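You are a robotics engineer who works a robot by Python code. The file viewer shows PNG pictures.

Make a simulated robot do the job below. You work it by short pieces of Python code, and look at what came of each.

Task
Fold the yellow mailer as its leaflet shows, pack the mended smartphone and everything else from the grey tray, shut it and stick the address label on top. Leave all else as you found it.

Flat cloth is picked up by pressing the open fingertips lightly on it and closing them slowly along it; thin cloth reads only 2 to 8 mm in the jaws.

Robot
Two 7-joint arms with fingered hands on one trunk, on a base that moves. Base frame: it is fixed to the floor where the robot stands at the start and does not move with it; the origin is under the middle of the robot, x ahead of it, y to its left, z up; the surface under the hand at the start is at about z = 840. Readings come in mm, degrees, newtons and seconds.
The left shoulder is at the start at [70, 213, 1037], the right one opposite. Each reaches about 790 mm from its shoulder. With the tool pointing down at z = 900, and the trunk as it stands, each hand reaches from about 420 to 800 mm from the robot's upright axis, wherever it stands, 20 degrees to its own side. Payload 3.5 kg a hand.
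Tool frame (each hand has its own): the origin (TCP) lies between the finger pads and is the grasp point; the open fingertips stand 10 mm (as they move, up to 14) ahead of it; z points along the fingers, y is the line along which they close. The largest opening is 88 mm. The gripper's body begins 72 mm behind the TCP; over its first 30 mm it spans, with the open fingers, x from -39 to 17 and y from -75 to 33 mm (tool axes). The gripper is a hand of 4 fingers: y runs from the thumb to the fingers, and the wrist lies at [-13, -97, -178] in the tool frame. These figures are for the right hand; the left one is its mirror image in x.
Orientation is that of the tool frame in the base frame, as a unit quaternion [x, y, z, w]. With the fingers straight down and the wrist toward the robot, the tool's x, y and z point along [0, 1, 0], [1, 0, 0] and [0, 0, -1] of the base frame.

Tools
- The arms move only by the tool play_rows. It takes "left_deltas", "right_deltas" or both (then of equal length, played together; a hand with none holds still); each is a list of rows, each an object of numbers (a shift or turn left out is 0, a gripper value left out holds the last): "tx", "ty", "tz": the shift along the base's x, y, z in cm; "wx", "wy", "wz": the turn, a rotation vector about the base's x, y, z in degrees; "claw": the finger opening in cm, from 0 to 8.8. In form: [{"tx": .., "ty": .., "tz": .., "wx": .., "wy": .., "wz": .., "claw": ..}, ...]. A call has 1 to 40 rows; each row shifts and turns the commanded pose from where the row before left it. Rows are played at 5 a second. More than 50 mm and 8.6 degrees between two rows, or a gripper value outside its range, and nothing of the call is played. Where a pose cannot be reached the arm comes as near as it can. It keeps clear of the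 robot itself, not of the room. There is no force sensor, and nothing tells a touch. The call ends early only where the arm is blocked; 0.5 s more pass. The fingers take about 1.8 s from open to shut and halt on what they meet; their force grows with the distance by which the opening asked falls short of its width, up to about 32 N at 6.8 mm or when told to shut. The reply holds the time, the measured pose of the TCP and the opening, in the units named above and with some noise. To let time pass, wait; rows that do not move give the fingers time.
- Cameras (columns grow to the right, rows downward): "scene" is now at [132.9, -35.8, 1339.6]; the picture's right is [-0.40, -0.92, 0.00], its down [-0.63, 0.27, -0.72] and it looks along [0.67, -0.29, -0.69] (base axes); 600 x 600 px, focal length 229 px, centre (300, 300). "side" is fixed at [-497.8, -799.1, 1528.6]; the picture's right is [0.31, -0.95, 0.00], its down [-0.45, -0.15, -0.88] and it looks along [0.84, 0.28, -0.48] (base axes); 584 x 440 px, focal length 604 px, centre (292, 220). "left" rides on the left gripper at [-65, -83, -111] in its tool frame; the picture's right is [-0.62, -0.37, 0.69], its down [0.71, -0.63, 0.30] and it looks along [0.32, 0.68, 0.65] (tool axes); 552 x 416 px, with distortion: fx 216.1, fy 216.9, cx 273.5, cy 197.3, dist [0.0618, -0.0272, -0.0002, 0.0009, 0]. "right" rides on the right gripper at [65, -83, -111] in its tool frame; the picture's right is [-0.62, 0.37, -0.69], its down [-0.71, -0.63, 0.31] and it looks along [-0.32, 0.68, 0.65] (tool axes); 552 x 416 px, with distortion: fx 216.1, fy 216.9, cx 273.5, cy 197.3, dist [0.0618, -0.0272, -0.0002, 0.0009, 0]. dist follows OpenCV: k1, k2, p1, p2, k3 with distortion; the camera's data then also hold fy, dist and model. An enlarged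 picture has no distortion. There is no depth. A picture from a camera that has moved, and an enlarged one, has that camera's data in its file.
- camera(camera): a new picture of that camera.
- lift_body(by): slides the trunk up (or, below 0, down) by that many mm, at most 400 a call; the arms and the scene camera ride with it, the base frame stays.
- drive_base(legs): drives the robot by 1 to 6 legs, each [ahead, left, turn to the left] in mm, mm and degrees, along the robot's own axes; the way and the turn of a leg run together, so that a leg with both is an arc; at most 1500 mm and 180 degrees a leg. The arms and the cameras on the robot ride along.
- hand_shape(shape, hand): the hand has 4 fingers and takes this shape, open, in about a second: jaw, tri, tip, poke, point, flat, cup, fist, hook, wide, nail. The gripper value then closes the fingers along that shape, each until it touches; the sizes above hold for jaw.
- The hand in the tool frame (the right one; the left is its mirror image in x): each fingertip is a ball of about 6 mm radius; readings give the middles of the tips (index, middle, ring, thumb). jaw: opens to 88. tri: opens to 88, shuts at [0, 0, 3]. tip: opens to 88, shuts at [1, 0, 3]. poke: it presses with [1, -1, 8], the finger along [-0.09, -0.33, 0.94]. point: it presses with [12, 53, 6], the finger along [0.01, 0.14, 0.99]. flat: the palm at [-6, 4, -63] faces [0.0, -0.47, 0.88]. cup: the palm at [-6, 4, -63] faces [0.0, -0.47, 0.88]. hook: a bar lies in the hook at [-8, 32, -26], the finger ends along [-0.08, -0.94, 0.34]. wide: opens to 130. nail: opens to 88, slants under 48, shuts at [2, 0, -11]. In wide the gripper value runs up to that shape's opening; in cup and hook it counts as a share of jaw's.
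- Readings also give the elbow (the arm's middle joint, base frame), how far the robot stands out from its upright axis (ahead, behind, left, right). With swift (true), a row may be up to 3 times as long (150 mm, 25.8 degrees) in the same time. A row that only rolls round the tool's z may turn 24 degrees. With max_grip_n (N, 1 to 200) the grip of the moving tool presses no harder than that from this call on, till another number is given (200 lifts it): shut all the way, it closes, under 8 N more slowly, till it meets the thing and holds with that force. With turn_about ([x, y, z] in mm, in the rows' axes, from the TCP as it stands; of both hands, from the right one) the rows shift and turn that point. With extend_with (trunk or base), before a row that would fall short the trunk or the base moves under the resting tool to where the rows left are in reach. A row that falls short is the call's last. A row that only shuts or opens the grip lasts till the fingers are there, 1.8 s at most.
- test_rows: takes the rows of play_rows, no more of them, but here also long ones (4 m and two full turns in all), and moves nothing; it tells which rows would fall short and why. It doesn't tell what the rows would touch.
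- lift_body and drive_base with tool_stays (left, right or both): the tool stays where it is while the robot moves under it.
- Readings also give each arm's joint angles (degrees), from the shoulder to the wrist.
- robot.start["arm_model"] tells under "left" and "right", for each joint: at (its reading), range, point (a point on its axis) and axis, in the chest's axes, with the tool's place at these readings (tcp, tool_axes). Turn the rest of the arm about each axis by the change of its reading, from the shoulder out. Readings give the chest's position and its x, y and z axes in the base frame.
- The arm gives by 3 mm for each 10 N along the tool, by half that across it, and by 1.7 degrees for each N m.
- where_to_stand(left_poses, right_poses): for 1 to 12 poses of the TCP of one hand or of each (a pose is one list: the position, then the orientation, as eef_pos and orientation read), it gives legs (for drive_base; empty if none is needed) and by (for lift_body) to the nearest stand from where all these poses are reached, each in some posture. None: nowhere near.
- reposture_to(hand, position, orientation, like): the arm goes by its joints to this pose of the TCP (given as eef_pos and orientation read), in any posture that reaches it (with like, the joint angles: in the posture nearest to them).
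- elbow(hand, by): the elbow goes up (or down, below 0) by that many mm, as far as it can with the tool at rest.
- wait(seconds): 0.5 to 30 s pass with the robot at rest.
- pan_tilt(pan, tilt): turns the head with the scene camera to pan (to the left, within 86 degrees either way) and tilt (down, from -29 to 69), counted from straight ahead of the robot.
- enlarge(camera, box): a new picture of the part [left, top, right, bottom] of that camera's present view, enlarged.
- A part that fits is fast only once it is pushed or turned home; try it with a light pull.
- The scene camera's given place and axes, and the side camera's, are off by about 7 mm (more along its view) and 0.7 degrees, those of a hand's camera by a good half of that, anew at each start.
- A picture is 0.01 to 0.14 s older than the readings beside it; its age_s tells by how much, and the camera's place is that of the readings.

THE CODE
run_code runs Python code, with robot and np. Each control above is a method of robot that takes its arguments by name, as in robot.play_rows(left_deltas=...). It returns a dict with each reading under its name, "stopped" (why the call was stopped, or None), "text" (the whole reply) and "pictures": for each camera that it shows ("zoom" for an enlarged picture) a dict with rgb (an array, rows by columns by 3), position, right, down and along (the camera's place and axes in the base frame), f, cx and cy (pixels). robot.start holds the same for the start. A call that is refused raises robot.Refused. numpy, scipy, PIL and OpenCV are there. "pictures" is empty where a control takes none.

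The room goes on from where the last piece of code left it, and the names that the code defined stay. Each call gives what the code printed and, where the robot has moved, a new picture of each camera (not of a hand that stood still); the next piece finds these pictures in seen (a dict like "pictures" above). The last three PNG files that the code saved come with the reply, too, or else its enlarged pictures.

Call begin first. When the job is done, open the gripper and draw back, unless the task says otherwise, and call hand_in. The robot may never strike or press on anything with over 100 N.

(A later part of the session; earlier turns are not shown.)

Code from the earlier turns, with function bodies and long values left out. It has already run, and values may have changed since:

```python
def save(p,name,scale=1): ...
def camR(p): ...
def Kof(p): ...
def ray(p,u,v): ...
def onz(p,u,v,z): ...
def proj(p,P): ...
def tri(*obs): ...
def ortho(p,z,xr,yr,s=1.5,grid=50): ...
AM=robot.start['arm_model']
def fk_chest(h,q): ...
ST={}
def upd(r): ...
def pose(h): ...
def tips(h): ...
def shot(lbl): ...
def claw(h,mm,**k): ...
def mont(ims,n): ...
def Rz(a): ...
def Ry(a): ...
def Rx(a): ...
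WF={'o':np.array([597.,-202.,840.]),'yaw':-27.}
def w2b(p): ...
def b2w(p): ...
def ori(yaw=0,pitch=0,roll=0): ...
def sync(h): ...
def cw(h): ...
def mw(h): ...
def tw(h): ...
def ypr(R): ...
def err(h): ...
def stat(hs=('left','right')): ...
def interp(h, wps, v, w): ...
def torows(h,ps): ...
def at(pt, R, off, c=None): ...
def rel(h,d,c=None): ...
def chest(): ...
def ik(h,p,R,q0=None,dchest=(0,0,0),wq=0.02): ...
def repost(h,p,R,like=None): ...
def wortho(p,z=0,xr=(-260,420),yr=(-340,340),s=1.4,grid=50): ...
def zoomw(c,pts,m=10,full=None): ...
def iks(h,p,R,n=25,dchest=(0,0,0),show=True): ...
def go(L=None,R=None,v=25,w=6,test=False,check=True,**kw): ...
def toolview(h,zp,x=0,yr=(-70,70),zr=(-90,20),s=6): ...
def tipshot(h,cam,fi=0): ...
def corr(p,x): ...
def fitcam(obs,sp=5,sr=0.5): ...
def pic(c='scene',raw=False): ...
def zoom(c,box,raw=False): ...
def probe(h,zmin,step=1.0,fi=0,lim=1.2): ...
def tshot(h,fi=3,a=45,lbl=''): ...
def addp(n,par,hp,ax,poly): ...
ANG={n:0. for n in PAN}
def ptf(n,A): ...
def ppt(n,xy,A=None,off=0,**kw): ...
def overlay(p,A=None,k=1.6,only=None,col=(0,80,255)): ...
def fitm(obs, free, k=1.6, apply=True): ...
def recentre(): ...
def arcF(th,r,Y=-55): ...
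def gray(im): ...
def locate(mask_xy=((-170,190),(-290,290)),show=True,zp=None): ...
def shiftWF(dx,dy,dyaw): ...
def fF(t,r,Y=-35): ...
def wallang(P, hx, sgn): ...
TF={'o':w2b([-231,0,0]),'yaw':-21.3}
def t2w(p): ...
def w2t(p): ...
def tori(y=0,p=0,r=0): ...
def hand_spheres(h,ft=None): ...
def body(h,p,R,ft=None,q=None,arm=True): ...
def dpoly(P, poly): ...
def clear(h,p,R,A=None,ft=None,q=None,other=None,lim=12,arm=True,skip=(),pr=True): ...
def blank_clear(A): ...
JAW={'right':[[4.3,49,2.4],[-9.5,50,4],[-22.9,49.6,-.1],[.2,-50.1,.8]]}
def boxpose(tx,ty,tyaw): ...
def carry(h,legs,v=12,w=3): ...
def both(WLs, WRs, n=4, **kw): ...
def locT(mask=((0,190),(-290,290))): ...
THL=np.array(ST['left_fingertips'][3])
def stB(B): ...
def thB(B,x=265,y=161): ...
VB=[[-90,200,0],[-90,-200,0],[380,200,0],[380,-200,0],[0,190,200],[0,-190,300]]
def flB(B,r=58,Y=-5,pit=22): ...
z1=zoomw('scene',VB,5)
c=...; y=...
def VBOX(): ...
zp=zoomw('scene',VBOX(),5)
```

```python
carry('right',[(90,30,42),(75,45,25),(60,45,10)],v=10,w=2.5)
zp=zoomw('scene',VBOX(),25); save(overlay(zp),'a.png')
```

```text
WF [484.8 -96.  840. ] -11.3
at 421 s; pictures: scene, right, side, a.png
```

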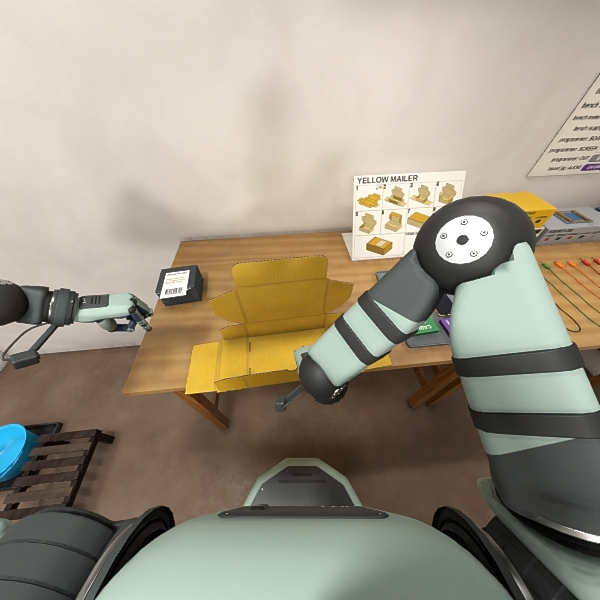

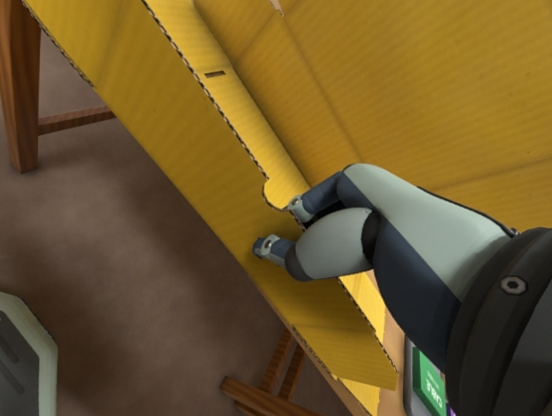

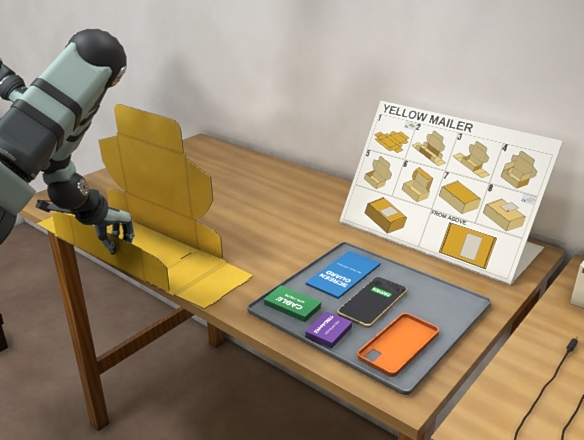

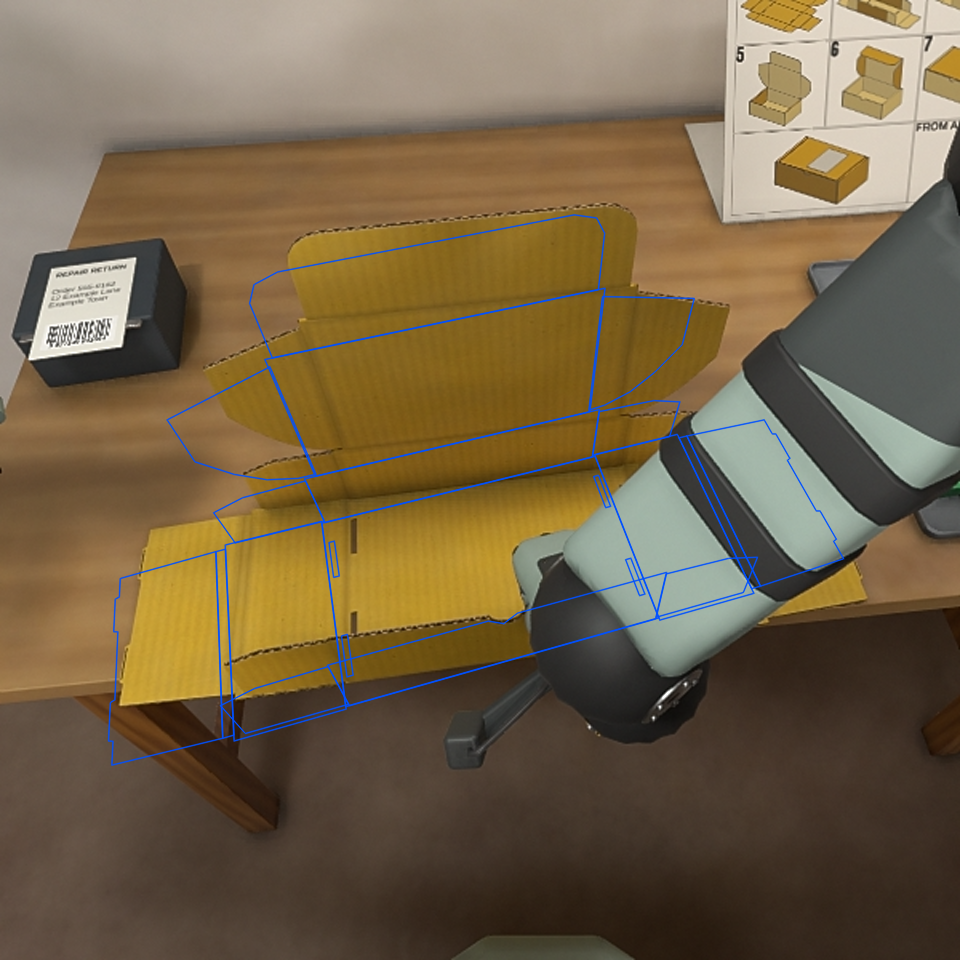

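```python
go(R=[rel('right',t2w([-24,0,0])-t2w([0,0,0]))],v=8); claw('right',50)
go(R=[rel('right',[0,0,90]),(t2w([0,-260,190]),tori(50,10))],v=22)
def robot_t(): x,y,hd=ST['robot x, y, heading']; return (np.array([x,y,840.])-TF['o'])@Rz(TF['yaw']),hd-TF['yaw']
def drive_t(tx,ty,th=0,**k):
    p,hd=robot_t(); d=Rz(-hd)@(np.array([tx,ty,0])-p)
    legs=[[float(d[0]),float(d[1]),0]]+([[0,0,float(th-hd)]] if abs(th-hd)>0.7 else [])
    upd(robot.drive_base(legs=legs,**k)); upd(robot.wait(seconds=1)); sync('left');sync('right'); print('robot',robot_t())
print(robot_t()); drive_t(-440,30,0)
upd(robot.pan_tilt(pan=0,tilt=55))
c,y=boxpose(44,32,1); shiftWF(c[0],c[1],y)
zp=zoomw('scene',VBOX(),15); save(overlay(zp),'a.png'); stat()
```

```text
right hand would fall short: row 7, 8, 9, 10, 11, 12, 13, 14 (row 7: joint 4 at its end (1 is at the shoulder); short by 10.0 mm and 1.0 degrees; another posture of the arm reaches the last pose; with extend_with the robot looks for a place from which the rows are in reach)
right fingertips at the last pose, as now bent (base frame): [[342.0, -338.0, 1031.0], [348.0, -352.0, 1031.0], [355.0, -363.0, 1034.0], [290.0, -373.0, 1021.0]]
Traceback (most recent call last):
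  File "code52", line 3, in <module>
    go(R=[rel('right',[0,0,90]),(t2w([0,-260,190]),tori(50,10))],v=22)
    ~~^^^^^^^^^^^^^^^^^^^^^^^^^^^^^^^^^^^^^^^^^^^^^^^^^^^^^^^^^^^^^^^^
  File "code12", line 12, in go
    if bad: print(r['text']); raise RuntimeError('would fall short; nothing moved')
                              ^^^^^^^^^^^^^^^^^^^^^^^^^^^^^^^^^^^^^^^^^^^^^^^^^^^^^
RuntimeError: would fall short; nothing moved
at 424 s; pictures: scene, right, side
```

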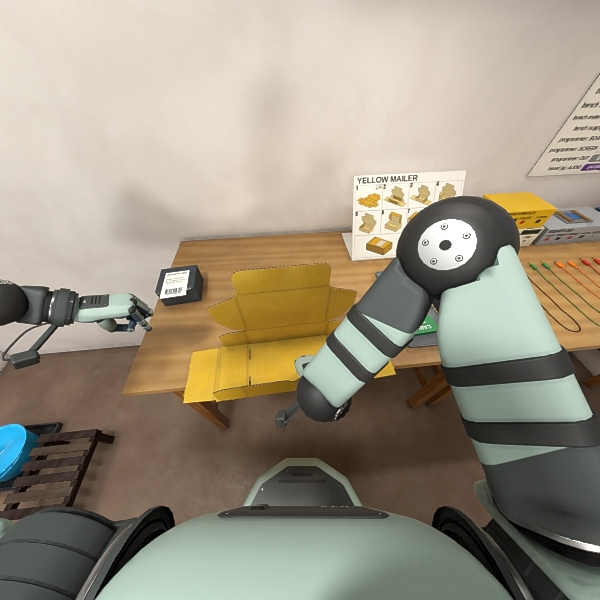

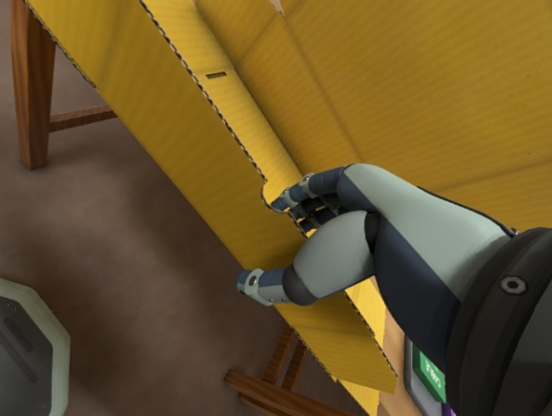

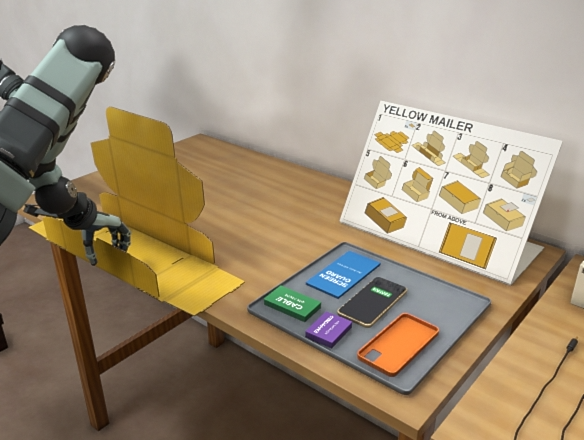

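```python
go(R=[rel('right',[0,0,75])],v=20)
def robot_t(): x,y,hd=ST['robot x, y, heading']; return (np.array([x,y,840.])-TF['o'])@Rz(TF['yaw']),hd-TF['yaw']
def drive_t(tx,ty,th=0,**k):
    p,hd=robot_t(); d=Rz(-hd)@(np.array([tx,ty,0])-p)
    legs=[[float(d[0]),float(d[1]),0]]+([[0,0,float(th-hd)]] if abs(th-hd)>0.7 else [])
    upd(robot.drive_base(legs=legs,**k)); upd(robot.wait(seconds=1)); sync('left');sync('right'); print('robot',robot_t())
print(robot_t()); drive_t(-460,30,0)
upd(robot.pan_tilt(pan=0,tilt=52))
go(R=[(t2w([-30,-80,150]),tori(35,5)),(t2w([20,-280,170]),tori(60,10))],v=22)
c,y=boxpose(44,32,1); shiftWF(c[0],c[1],y)
zp=zoomw('scene',VBOX(),15); save(overlay(zp),'a.png'); stat()
```

```text
(array([-384.2,   40.9,    0. ]), -6.099999999999998)
robot (array([-462.,   33.,    0.]), 0.40000000000000213)
WF [ 465.2 -102.3  840. ] -20.3
L tcp [-89.7 330.7 198.9] ypr [-64.7  14.9   0. ] err [ 0.9 -1.7  0.8] [ 0.1  0.  -0. ] gap 0.0 idx [-90.6 328.1 196. ] th [-99.2 337.9 230.2] q [ 150   90   48  107   63  -39 -119]
R tcp [ -31.1 -314.2  169.6] ypr [58.9 10.1  0.2] err [-1.7 -2.6 -0.4] [ 0.2  0.1 -0.1] gap 48.6 idx [ -19.8 -285.9  171.9] th [ -47.3 -340.5  162.6] q [ 144   72   35  100   39  -37 -108]
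at 433 s; pictures: scene, right, left, side, a.png
```

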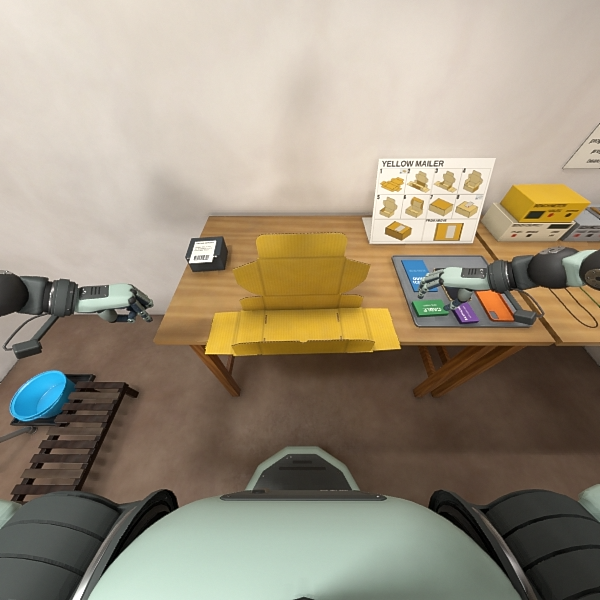

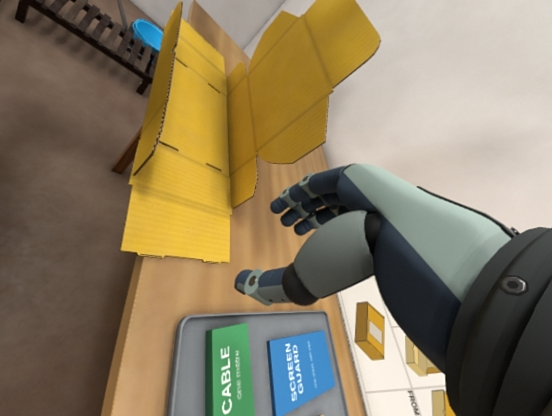

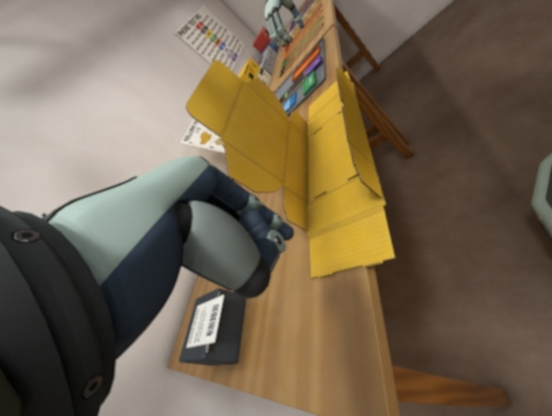

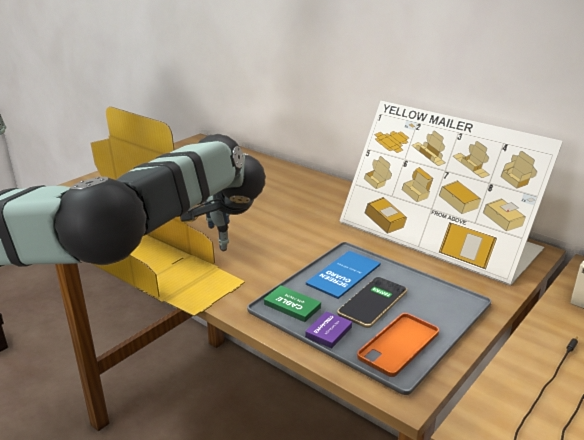

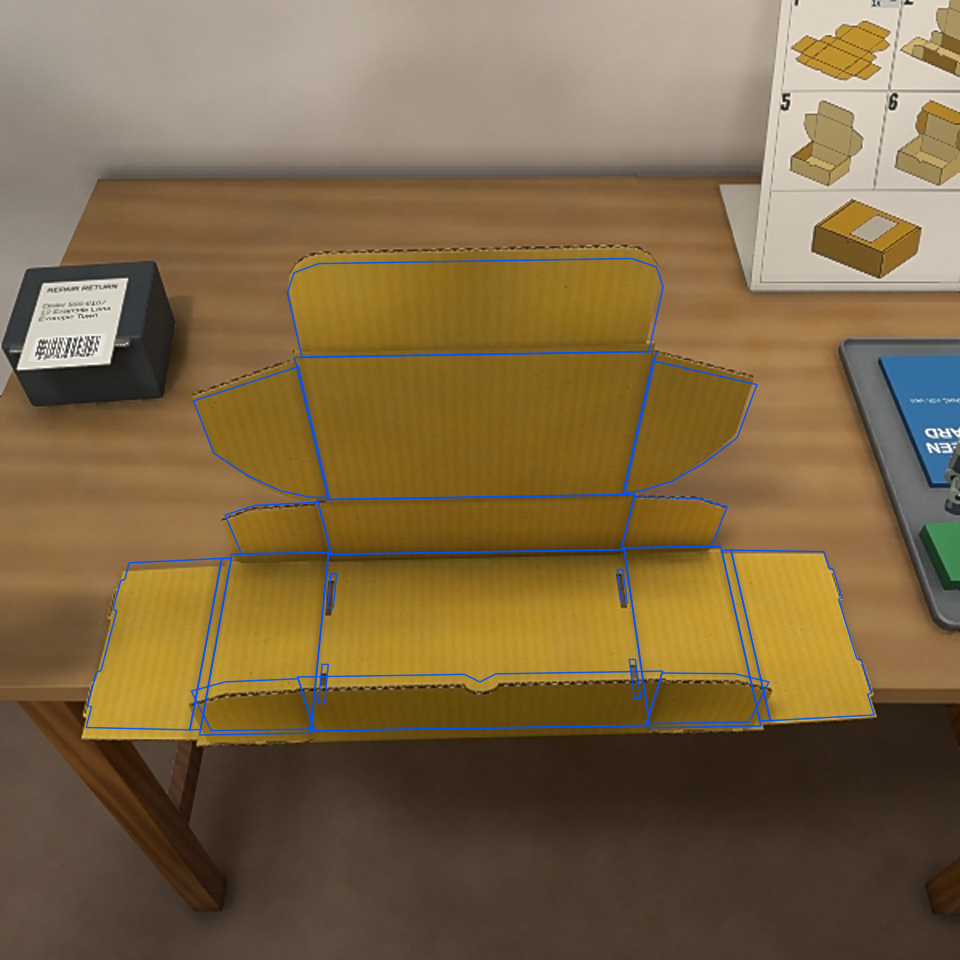

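```python
fitm([(zp,'Il',(-71,277),(82,739)),(zp,'Il',(71,277),(126,569)),(zp,'Ir',(-71,-277),(876,717)),(zp,'Ir',(71,-277),(825,553)),(zp,'bot',(24.5,112.5,1.5),(328,614)),(zp,'bot',(24.5,-112.5,1.5),(623,607)),
      (zp,'Bel',(136,187.5),(223,519)),(zp,'Ber',(136,-187.5),(726,508)),(zp,'lid',(303,108),(293,353)),(zp,'lid',(303,-108),(655,345)),(zp,'Wr',(272,-175.6),(754,378)),(zp,'Wl',(272,175.6),(192,396)),(zp,'Fel',(-136,187.5),(190,701)),(zp,'Fer',(-136,-187.5),(771,689))],['dx','dy','dyaw','B','lid','Wl','F'])
recentre(); print(w2t([0,0,0]),WF['yaw']-TF['yaw'])
def pz(p,u,v,z,k=1.6): return b2w(onz(p,(u+.5)/k-.5,(v+.5)/k-.5,WF['o'][2]+z))
print(w2t(pz(zp,20,686,0)),w2t(pz(zp,930,688,0)))
upd(robot.hand_shape(shape='point',hand='left')); PT={'left':np.array(ST['left_fingertips'])}; PT['right']=PT['left']*[-1,1,1]; print(PT['left'])
def earp(h,fb,a,r=58,zz=32,yaw=None,pit=28):
    s=1 if h=='left' else -1; n=fb+'e'+h[0]; x=(76.2+zz)*(1 if fb=='B' else -1)
    if yaw is None: yaw=-95 if fb=='B' else (-45-35*np.clip(a/100,0,1))
    return at(ppt(n,(x,s*(116+r)),off=-7.5,**{n:a,fb:90}),ori(s*yaw,pit),PT[h][0])
RH=ori(60,-1);PH=np.array([0,-25,8.5])
for fb in 'FB':
    q=None
    for a in (-10,0,30,60,90,125):
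        q=clear('left',*earp('left',fb,a),{fb+'el':max(a,0),'B':90,'F':90},None,q,other=(PH,RH,JAW['right']),lim=8)
clear('right',PH,RH,None,JAW['right'],skip=('bot',),lim=25)
```

```text
{'dx': -5.1, 'dy': 0.1, 'dyaw': 0.5, 'B': 93.1, 'lid': -0.8, 'Wl': 3.2, 'F': 89.4} res [ 1.1 -1.2 -0.2  0.8 -0.4  0.5 -1.1  0.6  0.6  0.1  0.8  0.1 -0.2  0.1  0.1 -0.3  0.1 -0.1 -0.7 -0.2  0.1  0.5  0.1  0.  -0.2  0.6 -0.1 -0.7]
WF [ 460.4 -100.5  840. ] -19.78
[38.9 32.   0. ] 1.5191639949835043
[  1.1 364.8   0. ] [  -0.7 -292.6    0. ]
[[-11.4  53.3   0.4]
 [  8.5  -6.5 -42.9]
 [ 21.7  -9.3 -47.7]
 [-15.4  28.8 -23.1]]
[-119.  213.    9.] ik0 [ 150  131   15  130   38    3 -133] []
[-109.  215.    9.] ik0 [ 152  130   13  128   39    3 -132] [(0, 'Fel', 'idxtip'), (5, 'Fel', 'idxDIP')]
[-71. 215.   9.] ik7 [ 168  120   -1  117   38   -9 -132] [(0, 'Fel', 'idxtip'), (7, 'Fel', 'idxDIP')]
[-39. 199.   9.] ik55 [ 168  121   -1  115   37  -14 -138] [(0, 'Fel', 'idxtip'), (8, 'Fel', 'idxDIP')]
[-18. 172.   9.] ik98 [ 168  123   -2  116   39  -16 -144] [(0, 'Fel', 'idxtip')]
[-21. 137.   9.] ik111 [ 168  130   -1  119   43  -11 -148] [(0, 'Fel', 'idxtip'), (6, 'Fel', 'idxDIP')]
[109. 218.   9.] ik17 [  73   22   64   11    0  -92 -117] []
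[ 99. 220.   9.] ik11 [  73   22   64   11    0  -93 -117] [(0, 'Bel', 'idxtip'), (1, 'Bel', 'idxDIP')]
[ 69. 216.   9.] ik0 [  78   33   61   36    0  -82 -117] [(0, 'Bel', 'idxtip'), (5, 'Bel', 'idxDIP')]
[ 45. 198.   9.] ik0 [  82   40   58   54    0  -72 -118] [(0, 'Bel', 'idxtip'), (8, 'Bel', 'idxDIP')]
[ 34. 170.   9.] ik0 [  84   41   58   62    1  -65 -118] [(0, 'Bel', 'idxtip')]
[ 40. 135.   9.] ik0 [  83   37   60   62    1  -62 -116] [(0, 'Bel', 'idxtip'), (5, 'Wl', 'palm'), (6, 'Bel', 'idxDIP'), (7, 'Wl', 'ringMCP')]
[  0. -25.   8.] ik0 [103  25  53  98  22   0 -78] [(-2, 'table', 'midtip'), (17, 'B', 'ringPIP'), (20, 'B', 'ringDIP')]
at 435 s; pictures: scene, side
```

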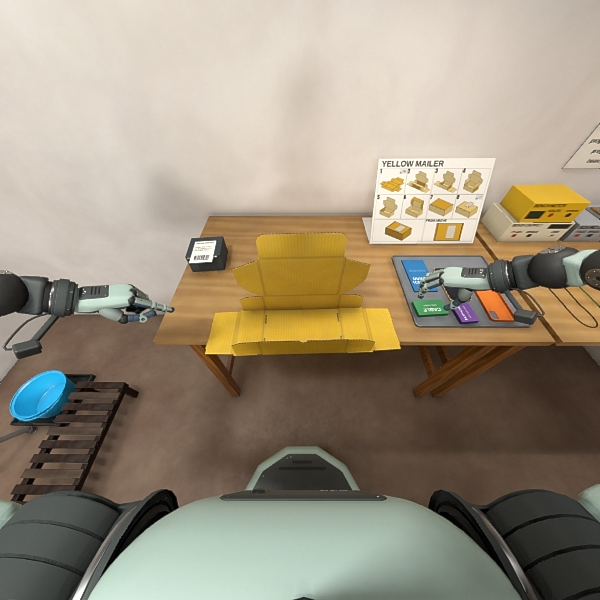

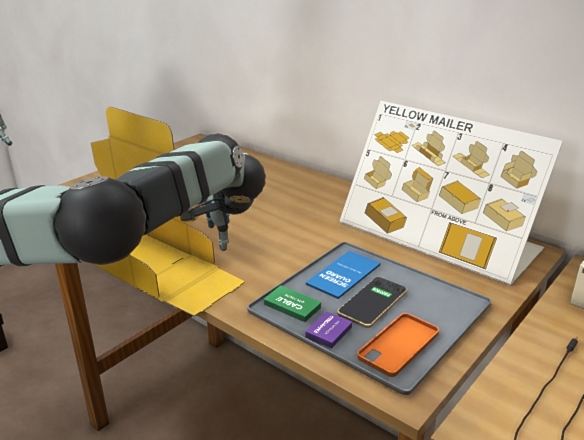

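```python
QN=np.array([90,45,50,100,10,-25,-105.])
def marg(h,q): lo,hi=np.array(AM[h]['range']).T; return np.min(np.minimum(q-lo,hi-q))
tests={'F-10':earp('left','F',-10),'F60':earp('left','F',60),'F125':earp('left','F',125),'B-10':earp('left','B',-10),'B125':earp('left','B',125),
 'flap0':at([-58,268,-8],ori(-80,25),THL),'flap45':at([-30,230,115],ori(-85,25),THL),'flap90':at([-10,100,150],ori(-90,15),THL),'pinch':(np.array([-10,112,35.]),ori(-90,0)),'hold':(np.array([0,40,9.]),ori(-60,0))}
for dc in [(0,0,0),(40,0,0),(40,0,-60),(0,0,-60),(70,0,0)]:
    print(dc,end=' ')
    for k,(p,R) in tests.items():
        q,e,_=ik('left',p,R,QN,dc,wq=0.03); print(k,'%d/%d'%(e,marg('left',q)),end=' | ')
    print()
```

```text
(0, 0, 0) F-10 0/13 | F60 0/39 | F125 0/48 | B-10 17/9 | B125 0/53 | flap0 0/49 | flap45 0/44 | flap90 0/45 | pinch 0/49 | hold 0/43 | 
(40, 0, 0) F-10 0/8 | F60 0/30 | F125 0/39 | B-10 0/32 | B125 0/55 | flap0 0/41 | flap45 0/35 | flap90 0/34 | pinch 0/38 | hold 0/33 | 
(40, 0, -60) F-10 7/2 | F60 0/24 | F125 0/32 | B-10 0/36 | B125 0/58 | flap0 0/34 | flap45 0/33 | flap90 0/35 | pinch 0/35 | hold 0/29 | 
(0, 0, -60) F-10 0/5 | F60 0/32 | F125 0/42 | B-10 4/10 | B125 0/54 | flap0 0/43 | flap45 0/43 | flap90 0/45 | pinch 0/46 | hold 0/39 | 
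(70, 0, 0) F-10 0/5 | F60 0/25 | F125 0/32 | B-10 0/41 | B125 0/53 | flap0 0/35 | flap45 0/28 | flap90 0/27 | pinch 0/31 | hold 0/26 |
at 435 s; pictures: none, as the robot has not moved
```

```python
drive_t(-437,32,0.5)
pL=np.array([-60,330,170.]);RL=ori(-55,15)
q,e,_=ik('left',pL,RL,QN,wq=0.05); print(q,e); repost('left',pL,RL,like=q)
pR=np.array([-40,-300,170.]);RR=ori(55,10)
q,e,_=ik('right',pR,RR,QN,wq=0.05); print(q,e); repost('right',pR,RR,like=q)
upd(robot.wait(seconds=0.6)); sync('left');sync('right')
claw('right',88)
go(R=[(PH+[-10,-60,130],RH),(PH+[0,0,110],RH),(PH+[0,0,9],RH)]); go(R=[(PH,RH)],v=4); stat(['right'])
w=earp('left','F',-15); go(L=[(w[0]+[-20,40,110],w[1]),(w[0]+[-10,10,0],w[1]),w],v=20)
go(L=[earp('left','F',a) for a in range(-5,130,10)],v=10); stat()
VE=[[-100,220,0],[-100,-130,0],[90,220,0],[90,-130,0],[80,180,150]]
z1=zoomw('scene',VE,5); save(overlay(z1,dict(ANG,Fel=122)),'a.png')
go(L=[earp('left','F',a) for a in (115,105,95,85,70)],v=6); go(L=[rel('left',[0,40,10]),rel('left',[10,90,70])],v=20)
ANG['Fel']=88; zp=zoomw('scene',VE,5); save(overlay(zp),'b.png')
```

```text
robot (array([-433.4,   32.9,    0. ]), 0.1999999999999993)
[ 111.4   95.8   81.8  115.4   54.8  -28.9 -109.8] 0.06290722128032773
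[ 120.5   84.2   70.2  110.9   54.1  -26.6 -106.9] 0.05748752109812564
R tcp [  1.7 -22.7  12.2] ypr [59.9 -0.1 -0.6] err [1.7 2.3 3.7] [ 0.5 -0.9 -0.1] gap 81.0 idx [22.1 22.4 10.8] th [-23.5 -65.7  12.2] q [101  29  58 105  25   7 -78]
left hand would fall short: row 7 (row 7: joint 4 at its end (1 is at the shoulder); short by 8.0 mm and 1.0 degrees; another posture of the arm reaches the last pose; with extend_with the robot looks for a place from which the rows are in reach)
left fingertips at the last pose, as now bent (base frame): [[425.0, 95.0, 869.0], [410.0, 169.0, 888.0], [420.0, 178.0, 891.0], [407.0, 123.0, 880.0]]
Traceback (most recent call last):
  File "code56", line 10, in <module>
    w=earp('left','F',-15); go(L=[(w[0]+[-20,40,110],w[1]),(w[0]+[-10,10,0],w[1]),w],v=20)
                            ~~^^^^^^^^^^^^^^^^^^^^^^^^^^^^^^^^^^^^^^^^^^^^^^^^^^^^^^^^^^^^
  File "code12", line 12, in go
    if bad: print(r['text']); raise RuntimeError('would fall short; nothing moved')
                              ^^^^^^^^^^^^^^^^^^^^^^^^^^^^^^^^^^^^^^^^^^^^^^^^^^^^^
RuntimeError: would fall short; nothing moved
at 453 s; pictures: scene, right, left, side
```

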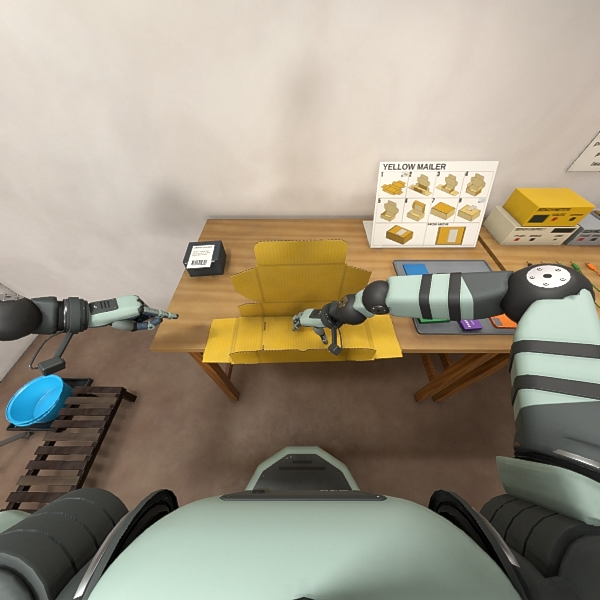

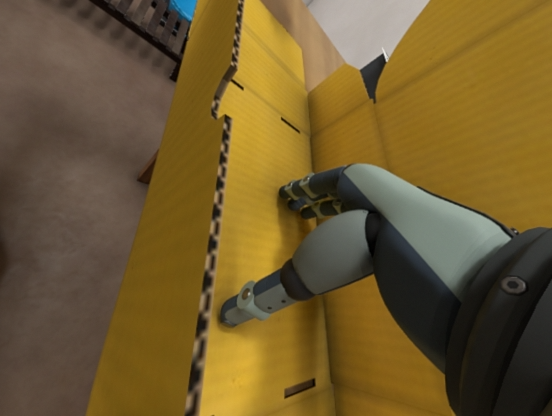

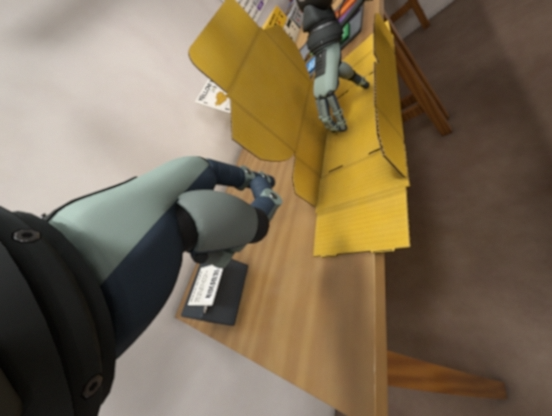

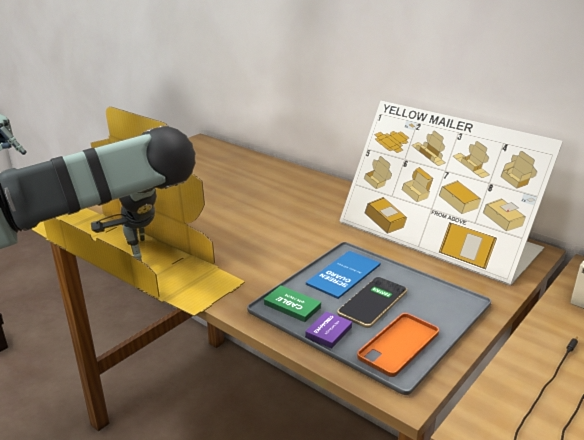

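```python
def earp(h,fb,a,r=58,zz=32,yaw=None,pit=28):
    s=1 if h=='left' else -1; n=fb+'e'+h[0]; x=(76.2+zz)*(1 if fb=='B' else -1)
    if yaw is None: yaw=-95 if fb=='B' else (-52-28*np.clip(a/100,0,1))
    return at(ppt(n,(x,s*(116+r)),off=-7.5,**{n:a,fb:90}),ori(s*yaw,pit),PT[h][0])
w=earp('left','F',-15); go(L=[(w[0]+[10,80,50],ori(-60,25)),(w[0]+[0,35,5],w[1]),w],v=20)
go(L=[earp('left','F',a) for a in range(-5,130,10)],v=10); stat()
VE=[[-100,220,0],[-100,-130,0],[90,220,0],[90,-130,0],[80,180,150]]
z1=zoomw('scene',VE,5); save(overlay(z1,dict(ANG,Fel=122)),'a.png')
go(L=[earp('left','F',a) for a in (115,105,95,85,70)],v=6); go(L=[rel('left',[0,40,10]),rel('left',[20,100,60])],v=20)
ANG['Fel']=88; zp=zoomw('scene',VE,5); save(overlay(zp),'b.png')
```

```text
L tcp [-21.6 137.    8.1] ypr [-79.6  28.    0.1] err [-0.3 -0.3 -0.7] [ 0.  -0.1  0.5] gap 80.3 idx [-24.3  90.1  32.7] th [-34.2 122.4  39.8] q [  98   53   36  101  -16  -29 -110]
R tcp [  1.4 -22.1  12.6] ypr [59.8  0.1 -0.5] err [1.4 2.9 4.1] [ 0.7 -0.9 -0.2] gap 86.6 idx [21.8 23.  11.4] th [-23.9 -65.1  12.4] q [101  29  58 105  25   7 -78]
at 469 s; pictures: scene, left, side, a.png, b.png
```

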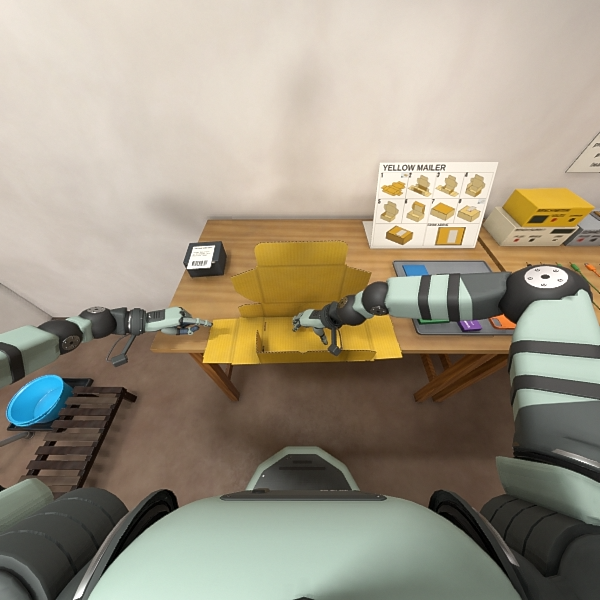

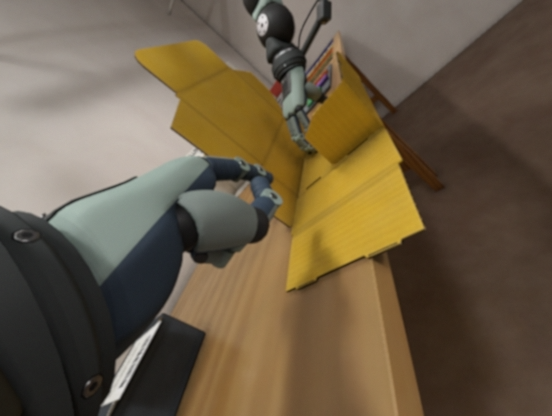

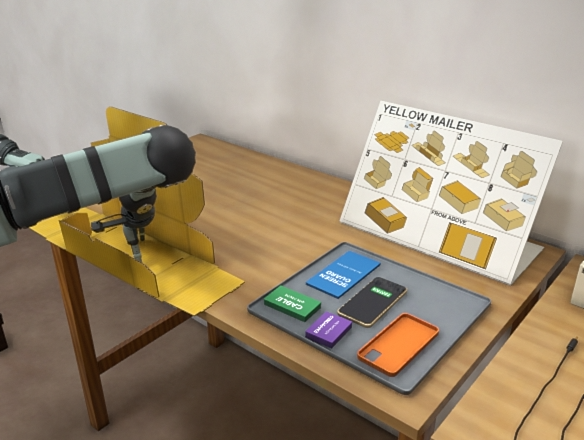

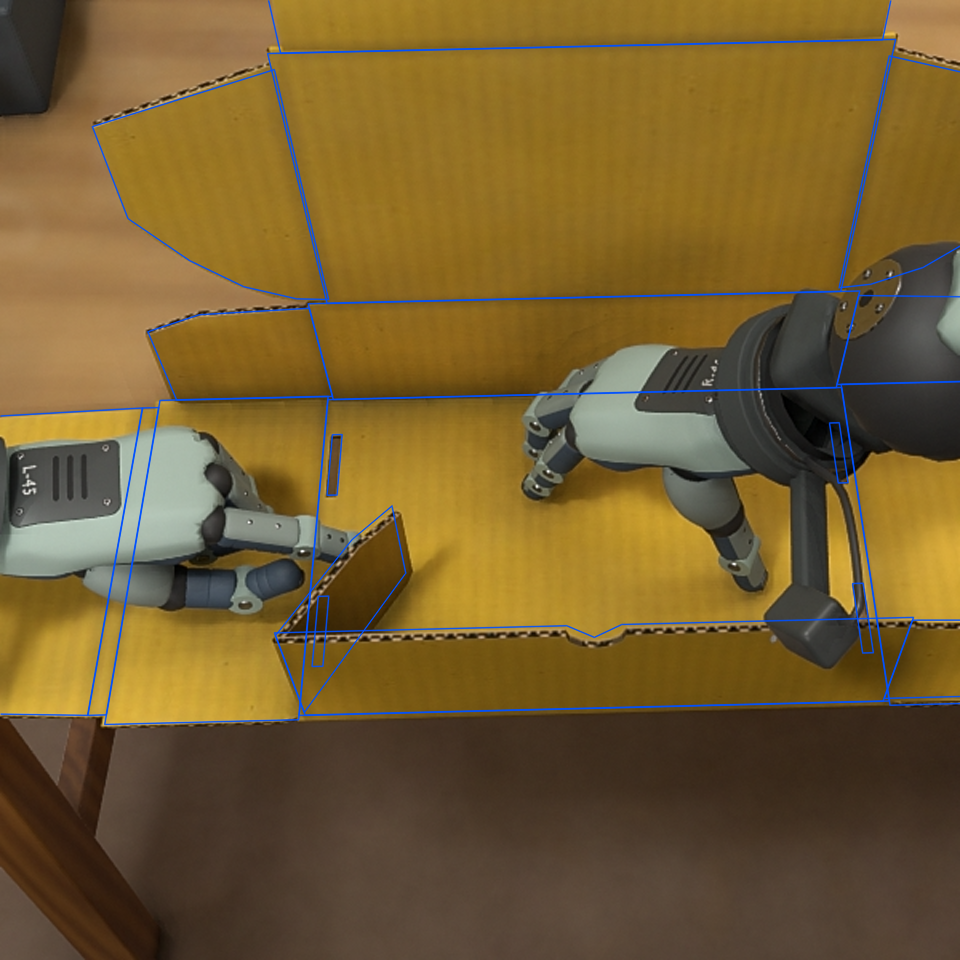

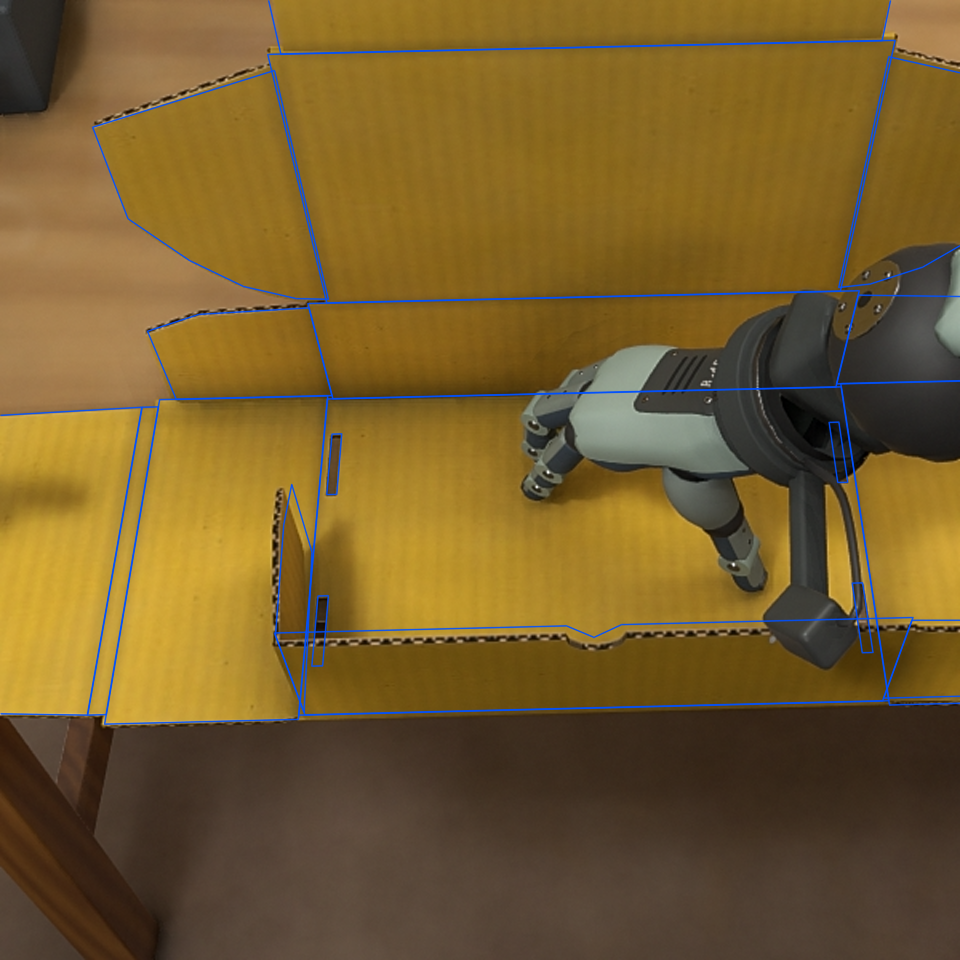

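```python
w=earp('left','F',72); go(L=[(w[0]+[0,35,5],w[1]),w],v=20)
go(L=[earp('left','F',a) for a in (85,100,115,125,131)],v=10)
go(L=[earp('left','F',a) for a in (122,112,102,92,78)],v=6); go(L=[rel('left',[0,40,5]),rel('left',[10,85,15])],v=20)
w=earp('left','B',-14,yaw=-92); go(L=[(w[0]+[0,35,12],w[1]),w],v=20)
go(L=[earp('left','B',a,yaw=-92) for a in range(-5,70,10)],v=10)
z1=zoomw('scene',VE,5); save(overlay(z1,dict(ANG,Bel=65)),'a.png'); stat()
```

```text
L tcp [ 40.2 193.9   8.1] ypr [-92.   27.8   0. ] err [ 0.3 -0.2 -0.7] [ 0.2 -0.   0. ] gap 0.0 idx [ 26.5 147.7  32.5] th [ 24.7 182.2  39.8] q [  89   45   43   69  -21  -60 -104]
R tcp [  0.7 -23.4  12.6] ypr [60.  -0.  -0.5] err [0.7 1.6 4.1] [ 0.6 -0.9 -0. ] gap 86.1 idx [21.  21.7 11.3] th [-24.5 -66.5  12.5] q [100  29  58 105  25   7 -78]
at 483 s; pictures: scene, left, side, a.png
```

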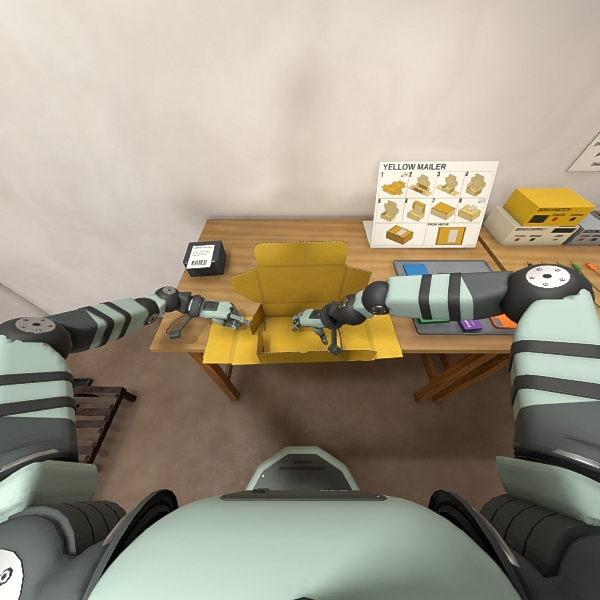

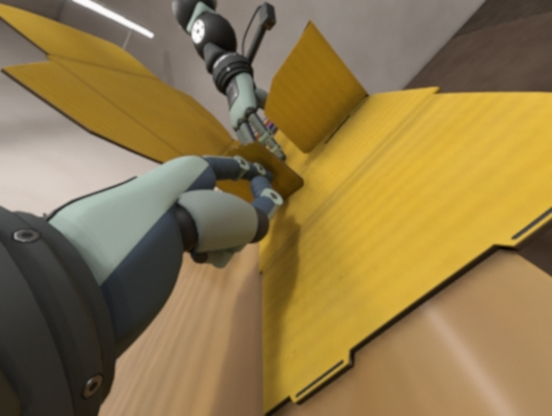

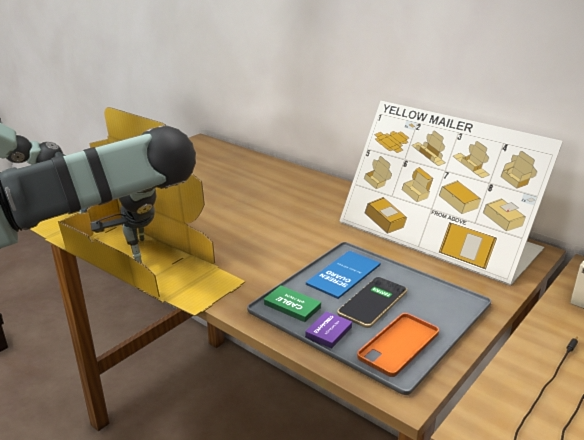

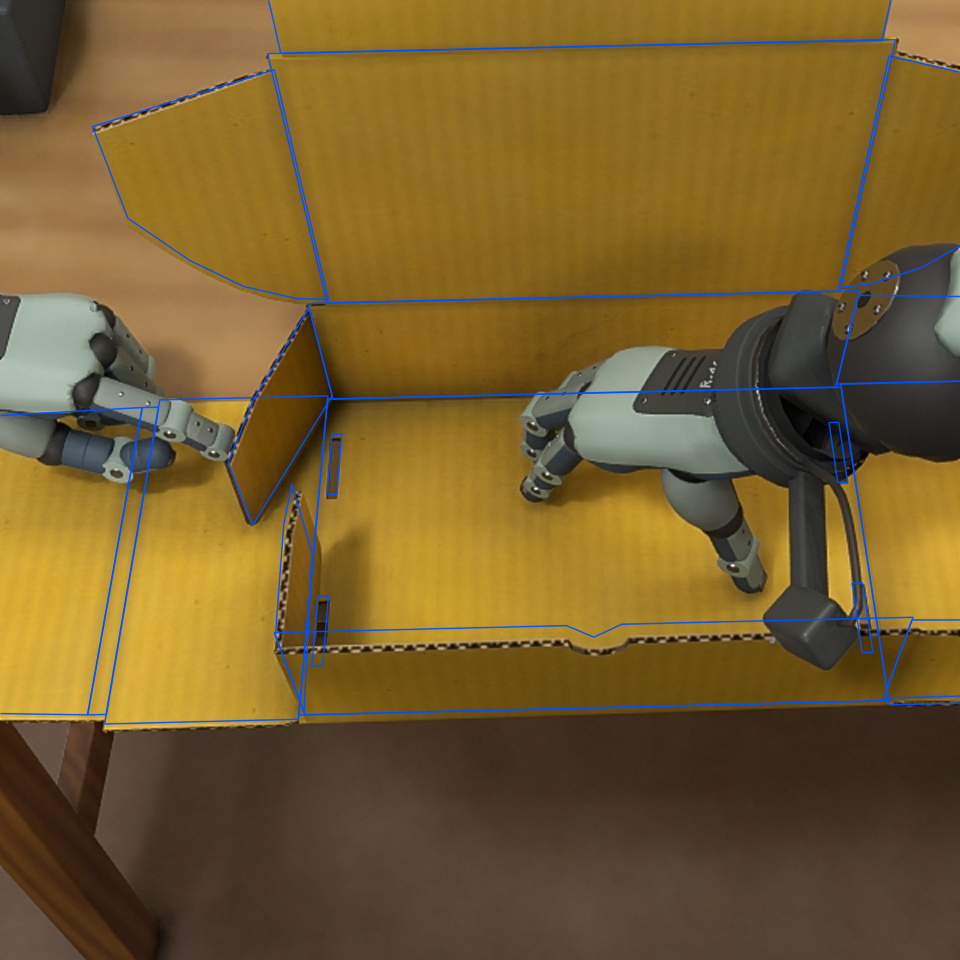

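```python
go(L=[earp('left','B',a,yaw=-92+max(0,a-80)*0.15) for a in (75,85,95,105,115,123,131)],v=8)
z1=zoomw('scene',VE,5); save(overlay(z1,dict(ANG,Bel=130)),'a.png')
go(L=[earp('left','B',a,yaw=-88) for a in (122,112,102,92,78)],v=6); go(L=[rel('left',[0,40,5]),rel('left',[-30,110,60])],v=20)
ANG['Bel']=89; zp=zoomw('scene',VE,5); save(overlay(zp),'b.png')
```

```text
at 491 s; pictures: scene, left, side, a.png, b.png
```

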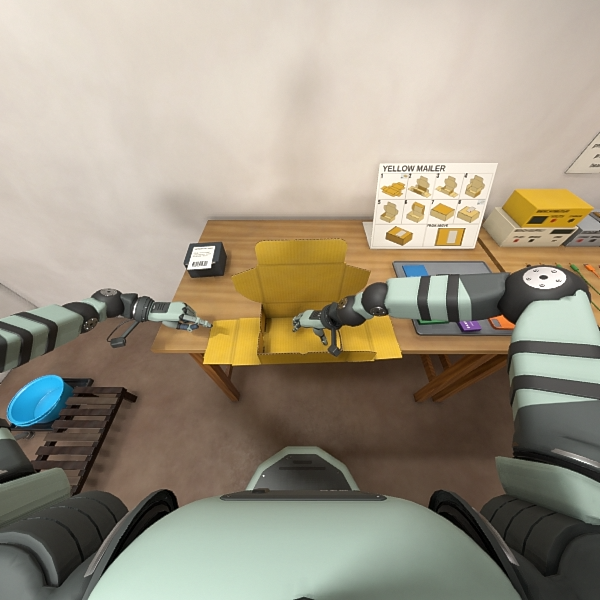

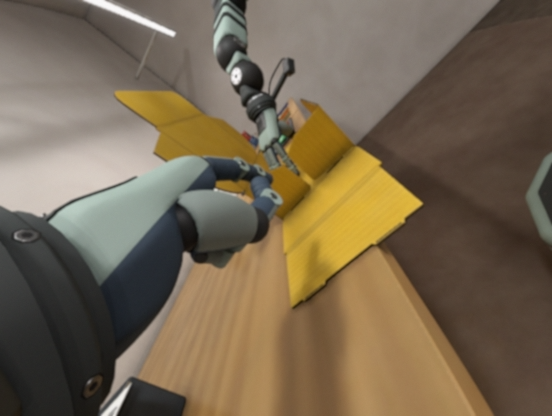

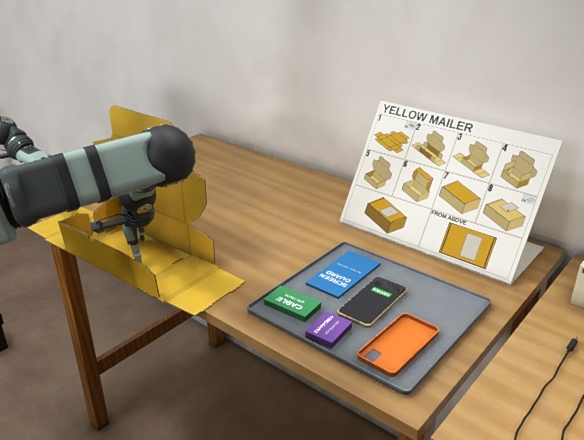

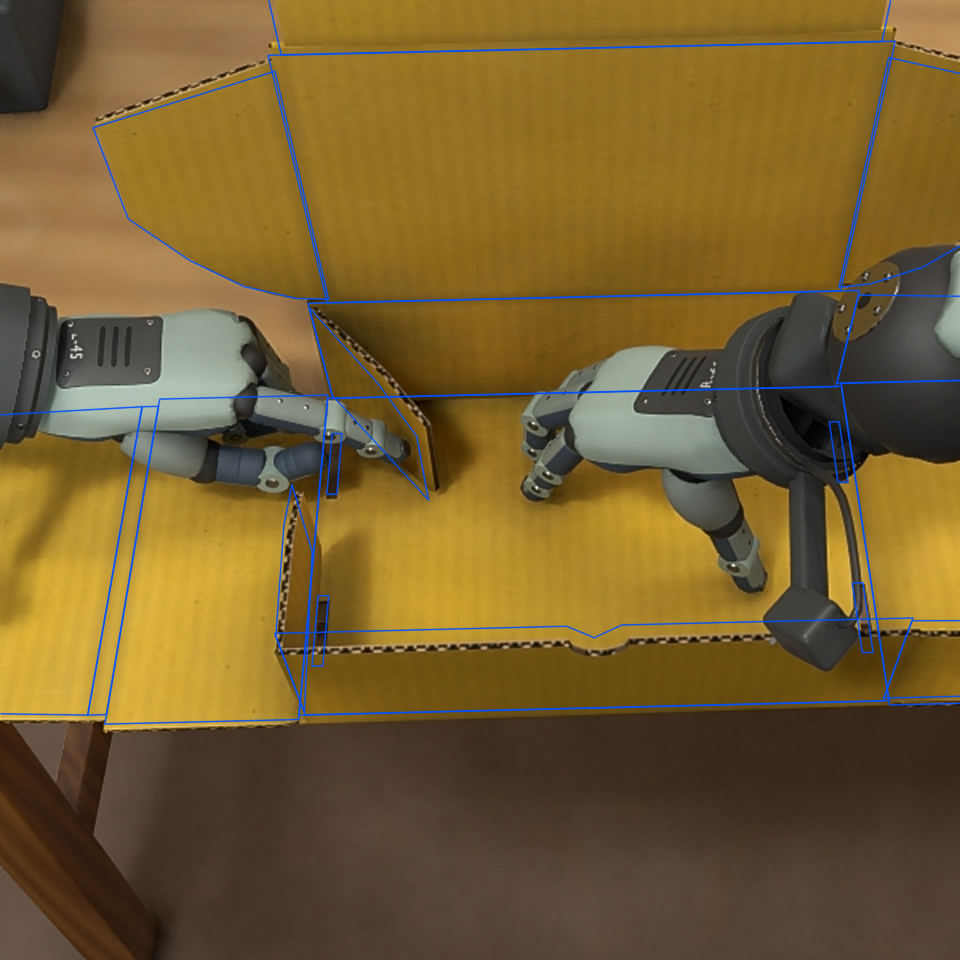

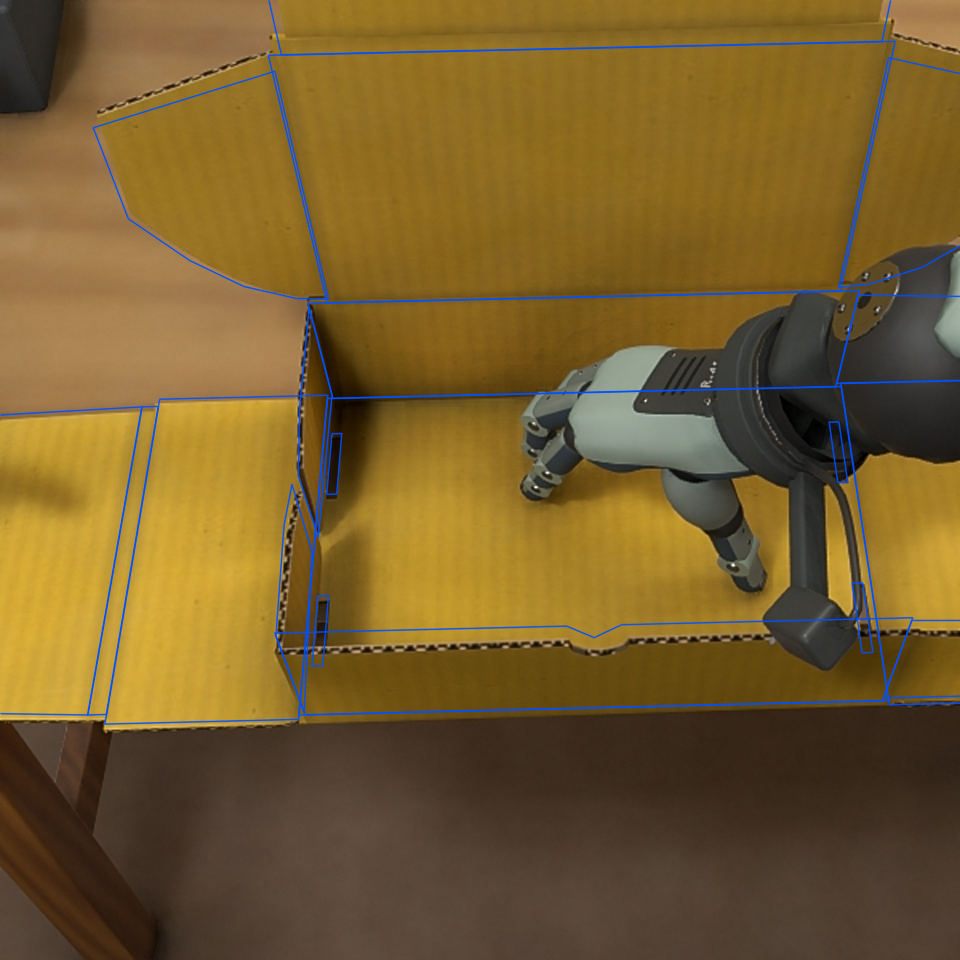

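```python
ANG.update(B=91,F=85.5,Fel=89,Bel=89)
go(R=[rel('right',[0,0,15]),rel('right',[-5,0,115]),([-30,-290,130],ori(70,20))],L=[([-30,280,140],ori(-65,5))],v=22)
upd(robot.hand_shape(shape='point',hand='right')); upd(robot.hand_shape(shape='jaw',hand='left'))
PT['right']=np.array(ST['right_fingertips']); print(PT['right'][0])
PHL=np.array([0,18,8.5]);RHL=ori(-60,-1)
clear('left',PHL,RHL,None,JAW['left'],skip=('bot',),lim=20)
go(L=[(PHL+[-5,40,125],RHL),(PHL+[0,0,105],RHL),(PHL+[0,0,9],RHL)]); go(L=[(PHL,RHL)],v=4); stat(['left'])
w=earp('right','F',-17); go(R=[(w[0]+[10,-80,50],ori(60,25)),(w[0]+[0,-35,5],w[1]),w],v=20)
go(R=[earp('right','F',a) for a in list(range(-5,130,10))+[130]],v=10)
go(R=[earp('right','F',a) for a in (122,112,102,92,78)],v=6); go(R=[rel('right',[0,-40,5]),rel('right',[10,-85,15])],v=20)
VE2=[[-100,130,0],[-100,-220,0],[90,130,0],[90,-220,0],[80,-180,150]]
ANG['Fer']=89; zp=zoomw('scene',VE2,5); save(overlay(zp),'b.png')
w=earp('right','B',-14,yaw=-92); clear('right',*w)
```

```text
[12.5 52.3  0.1]
[ 0. 18.  8.] ik0 [110  18  41 105  12   6 -66] [(-2, 'table', 'midtip'), (19, 'B', 'ringPIP')]
L tcp [ 2.  15.6 12.8] ypr [-59.8  -0.4   0.3] err [ 2.  -2.4  4.3] [-0.4 -0.5  0.2] gap 81.6 idx [ 22.3 -30.2  10.2] th [-23.3  58.9  11.4] q [112  16  38 105   8   7 -65]
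[ 112. -216.    9.] ik8 [  72   22   64   11    0  -92 -117] [(20, 'tray', 'cam')]
at 520 s; pictures: scene, right, left, side, b.png
```

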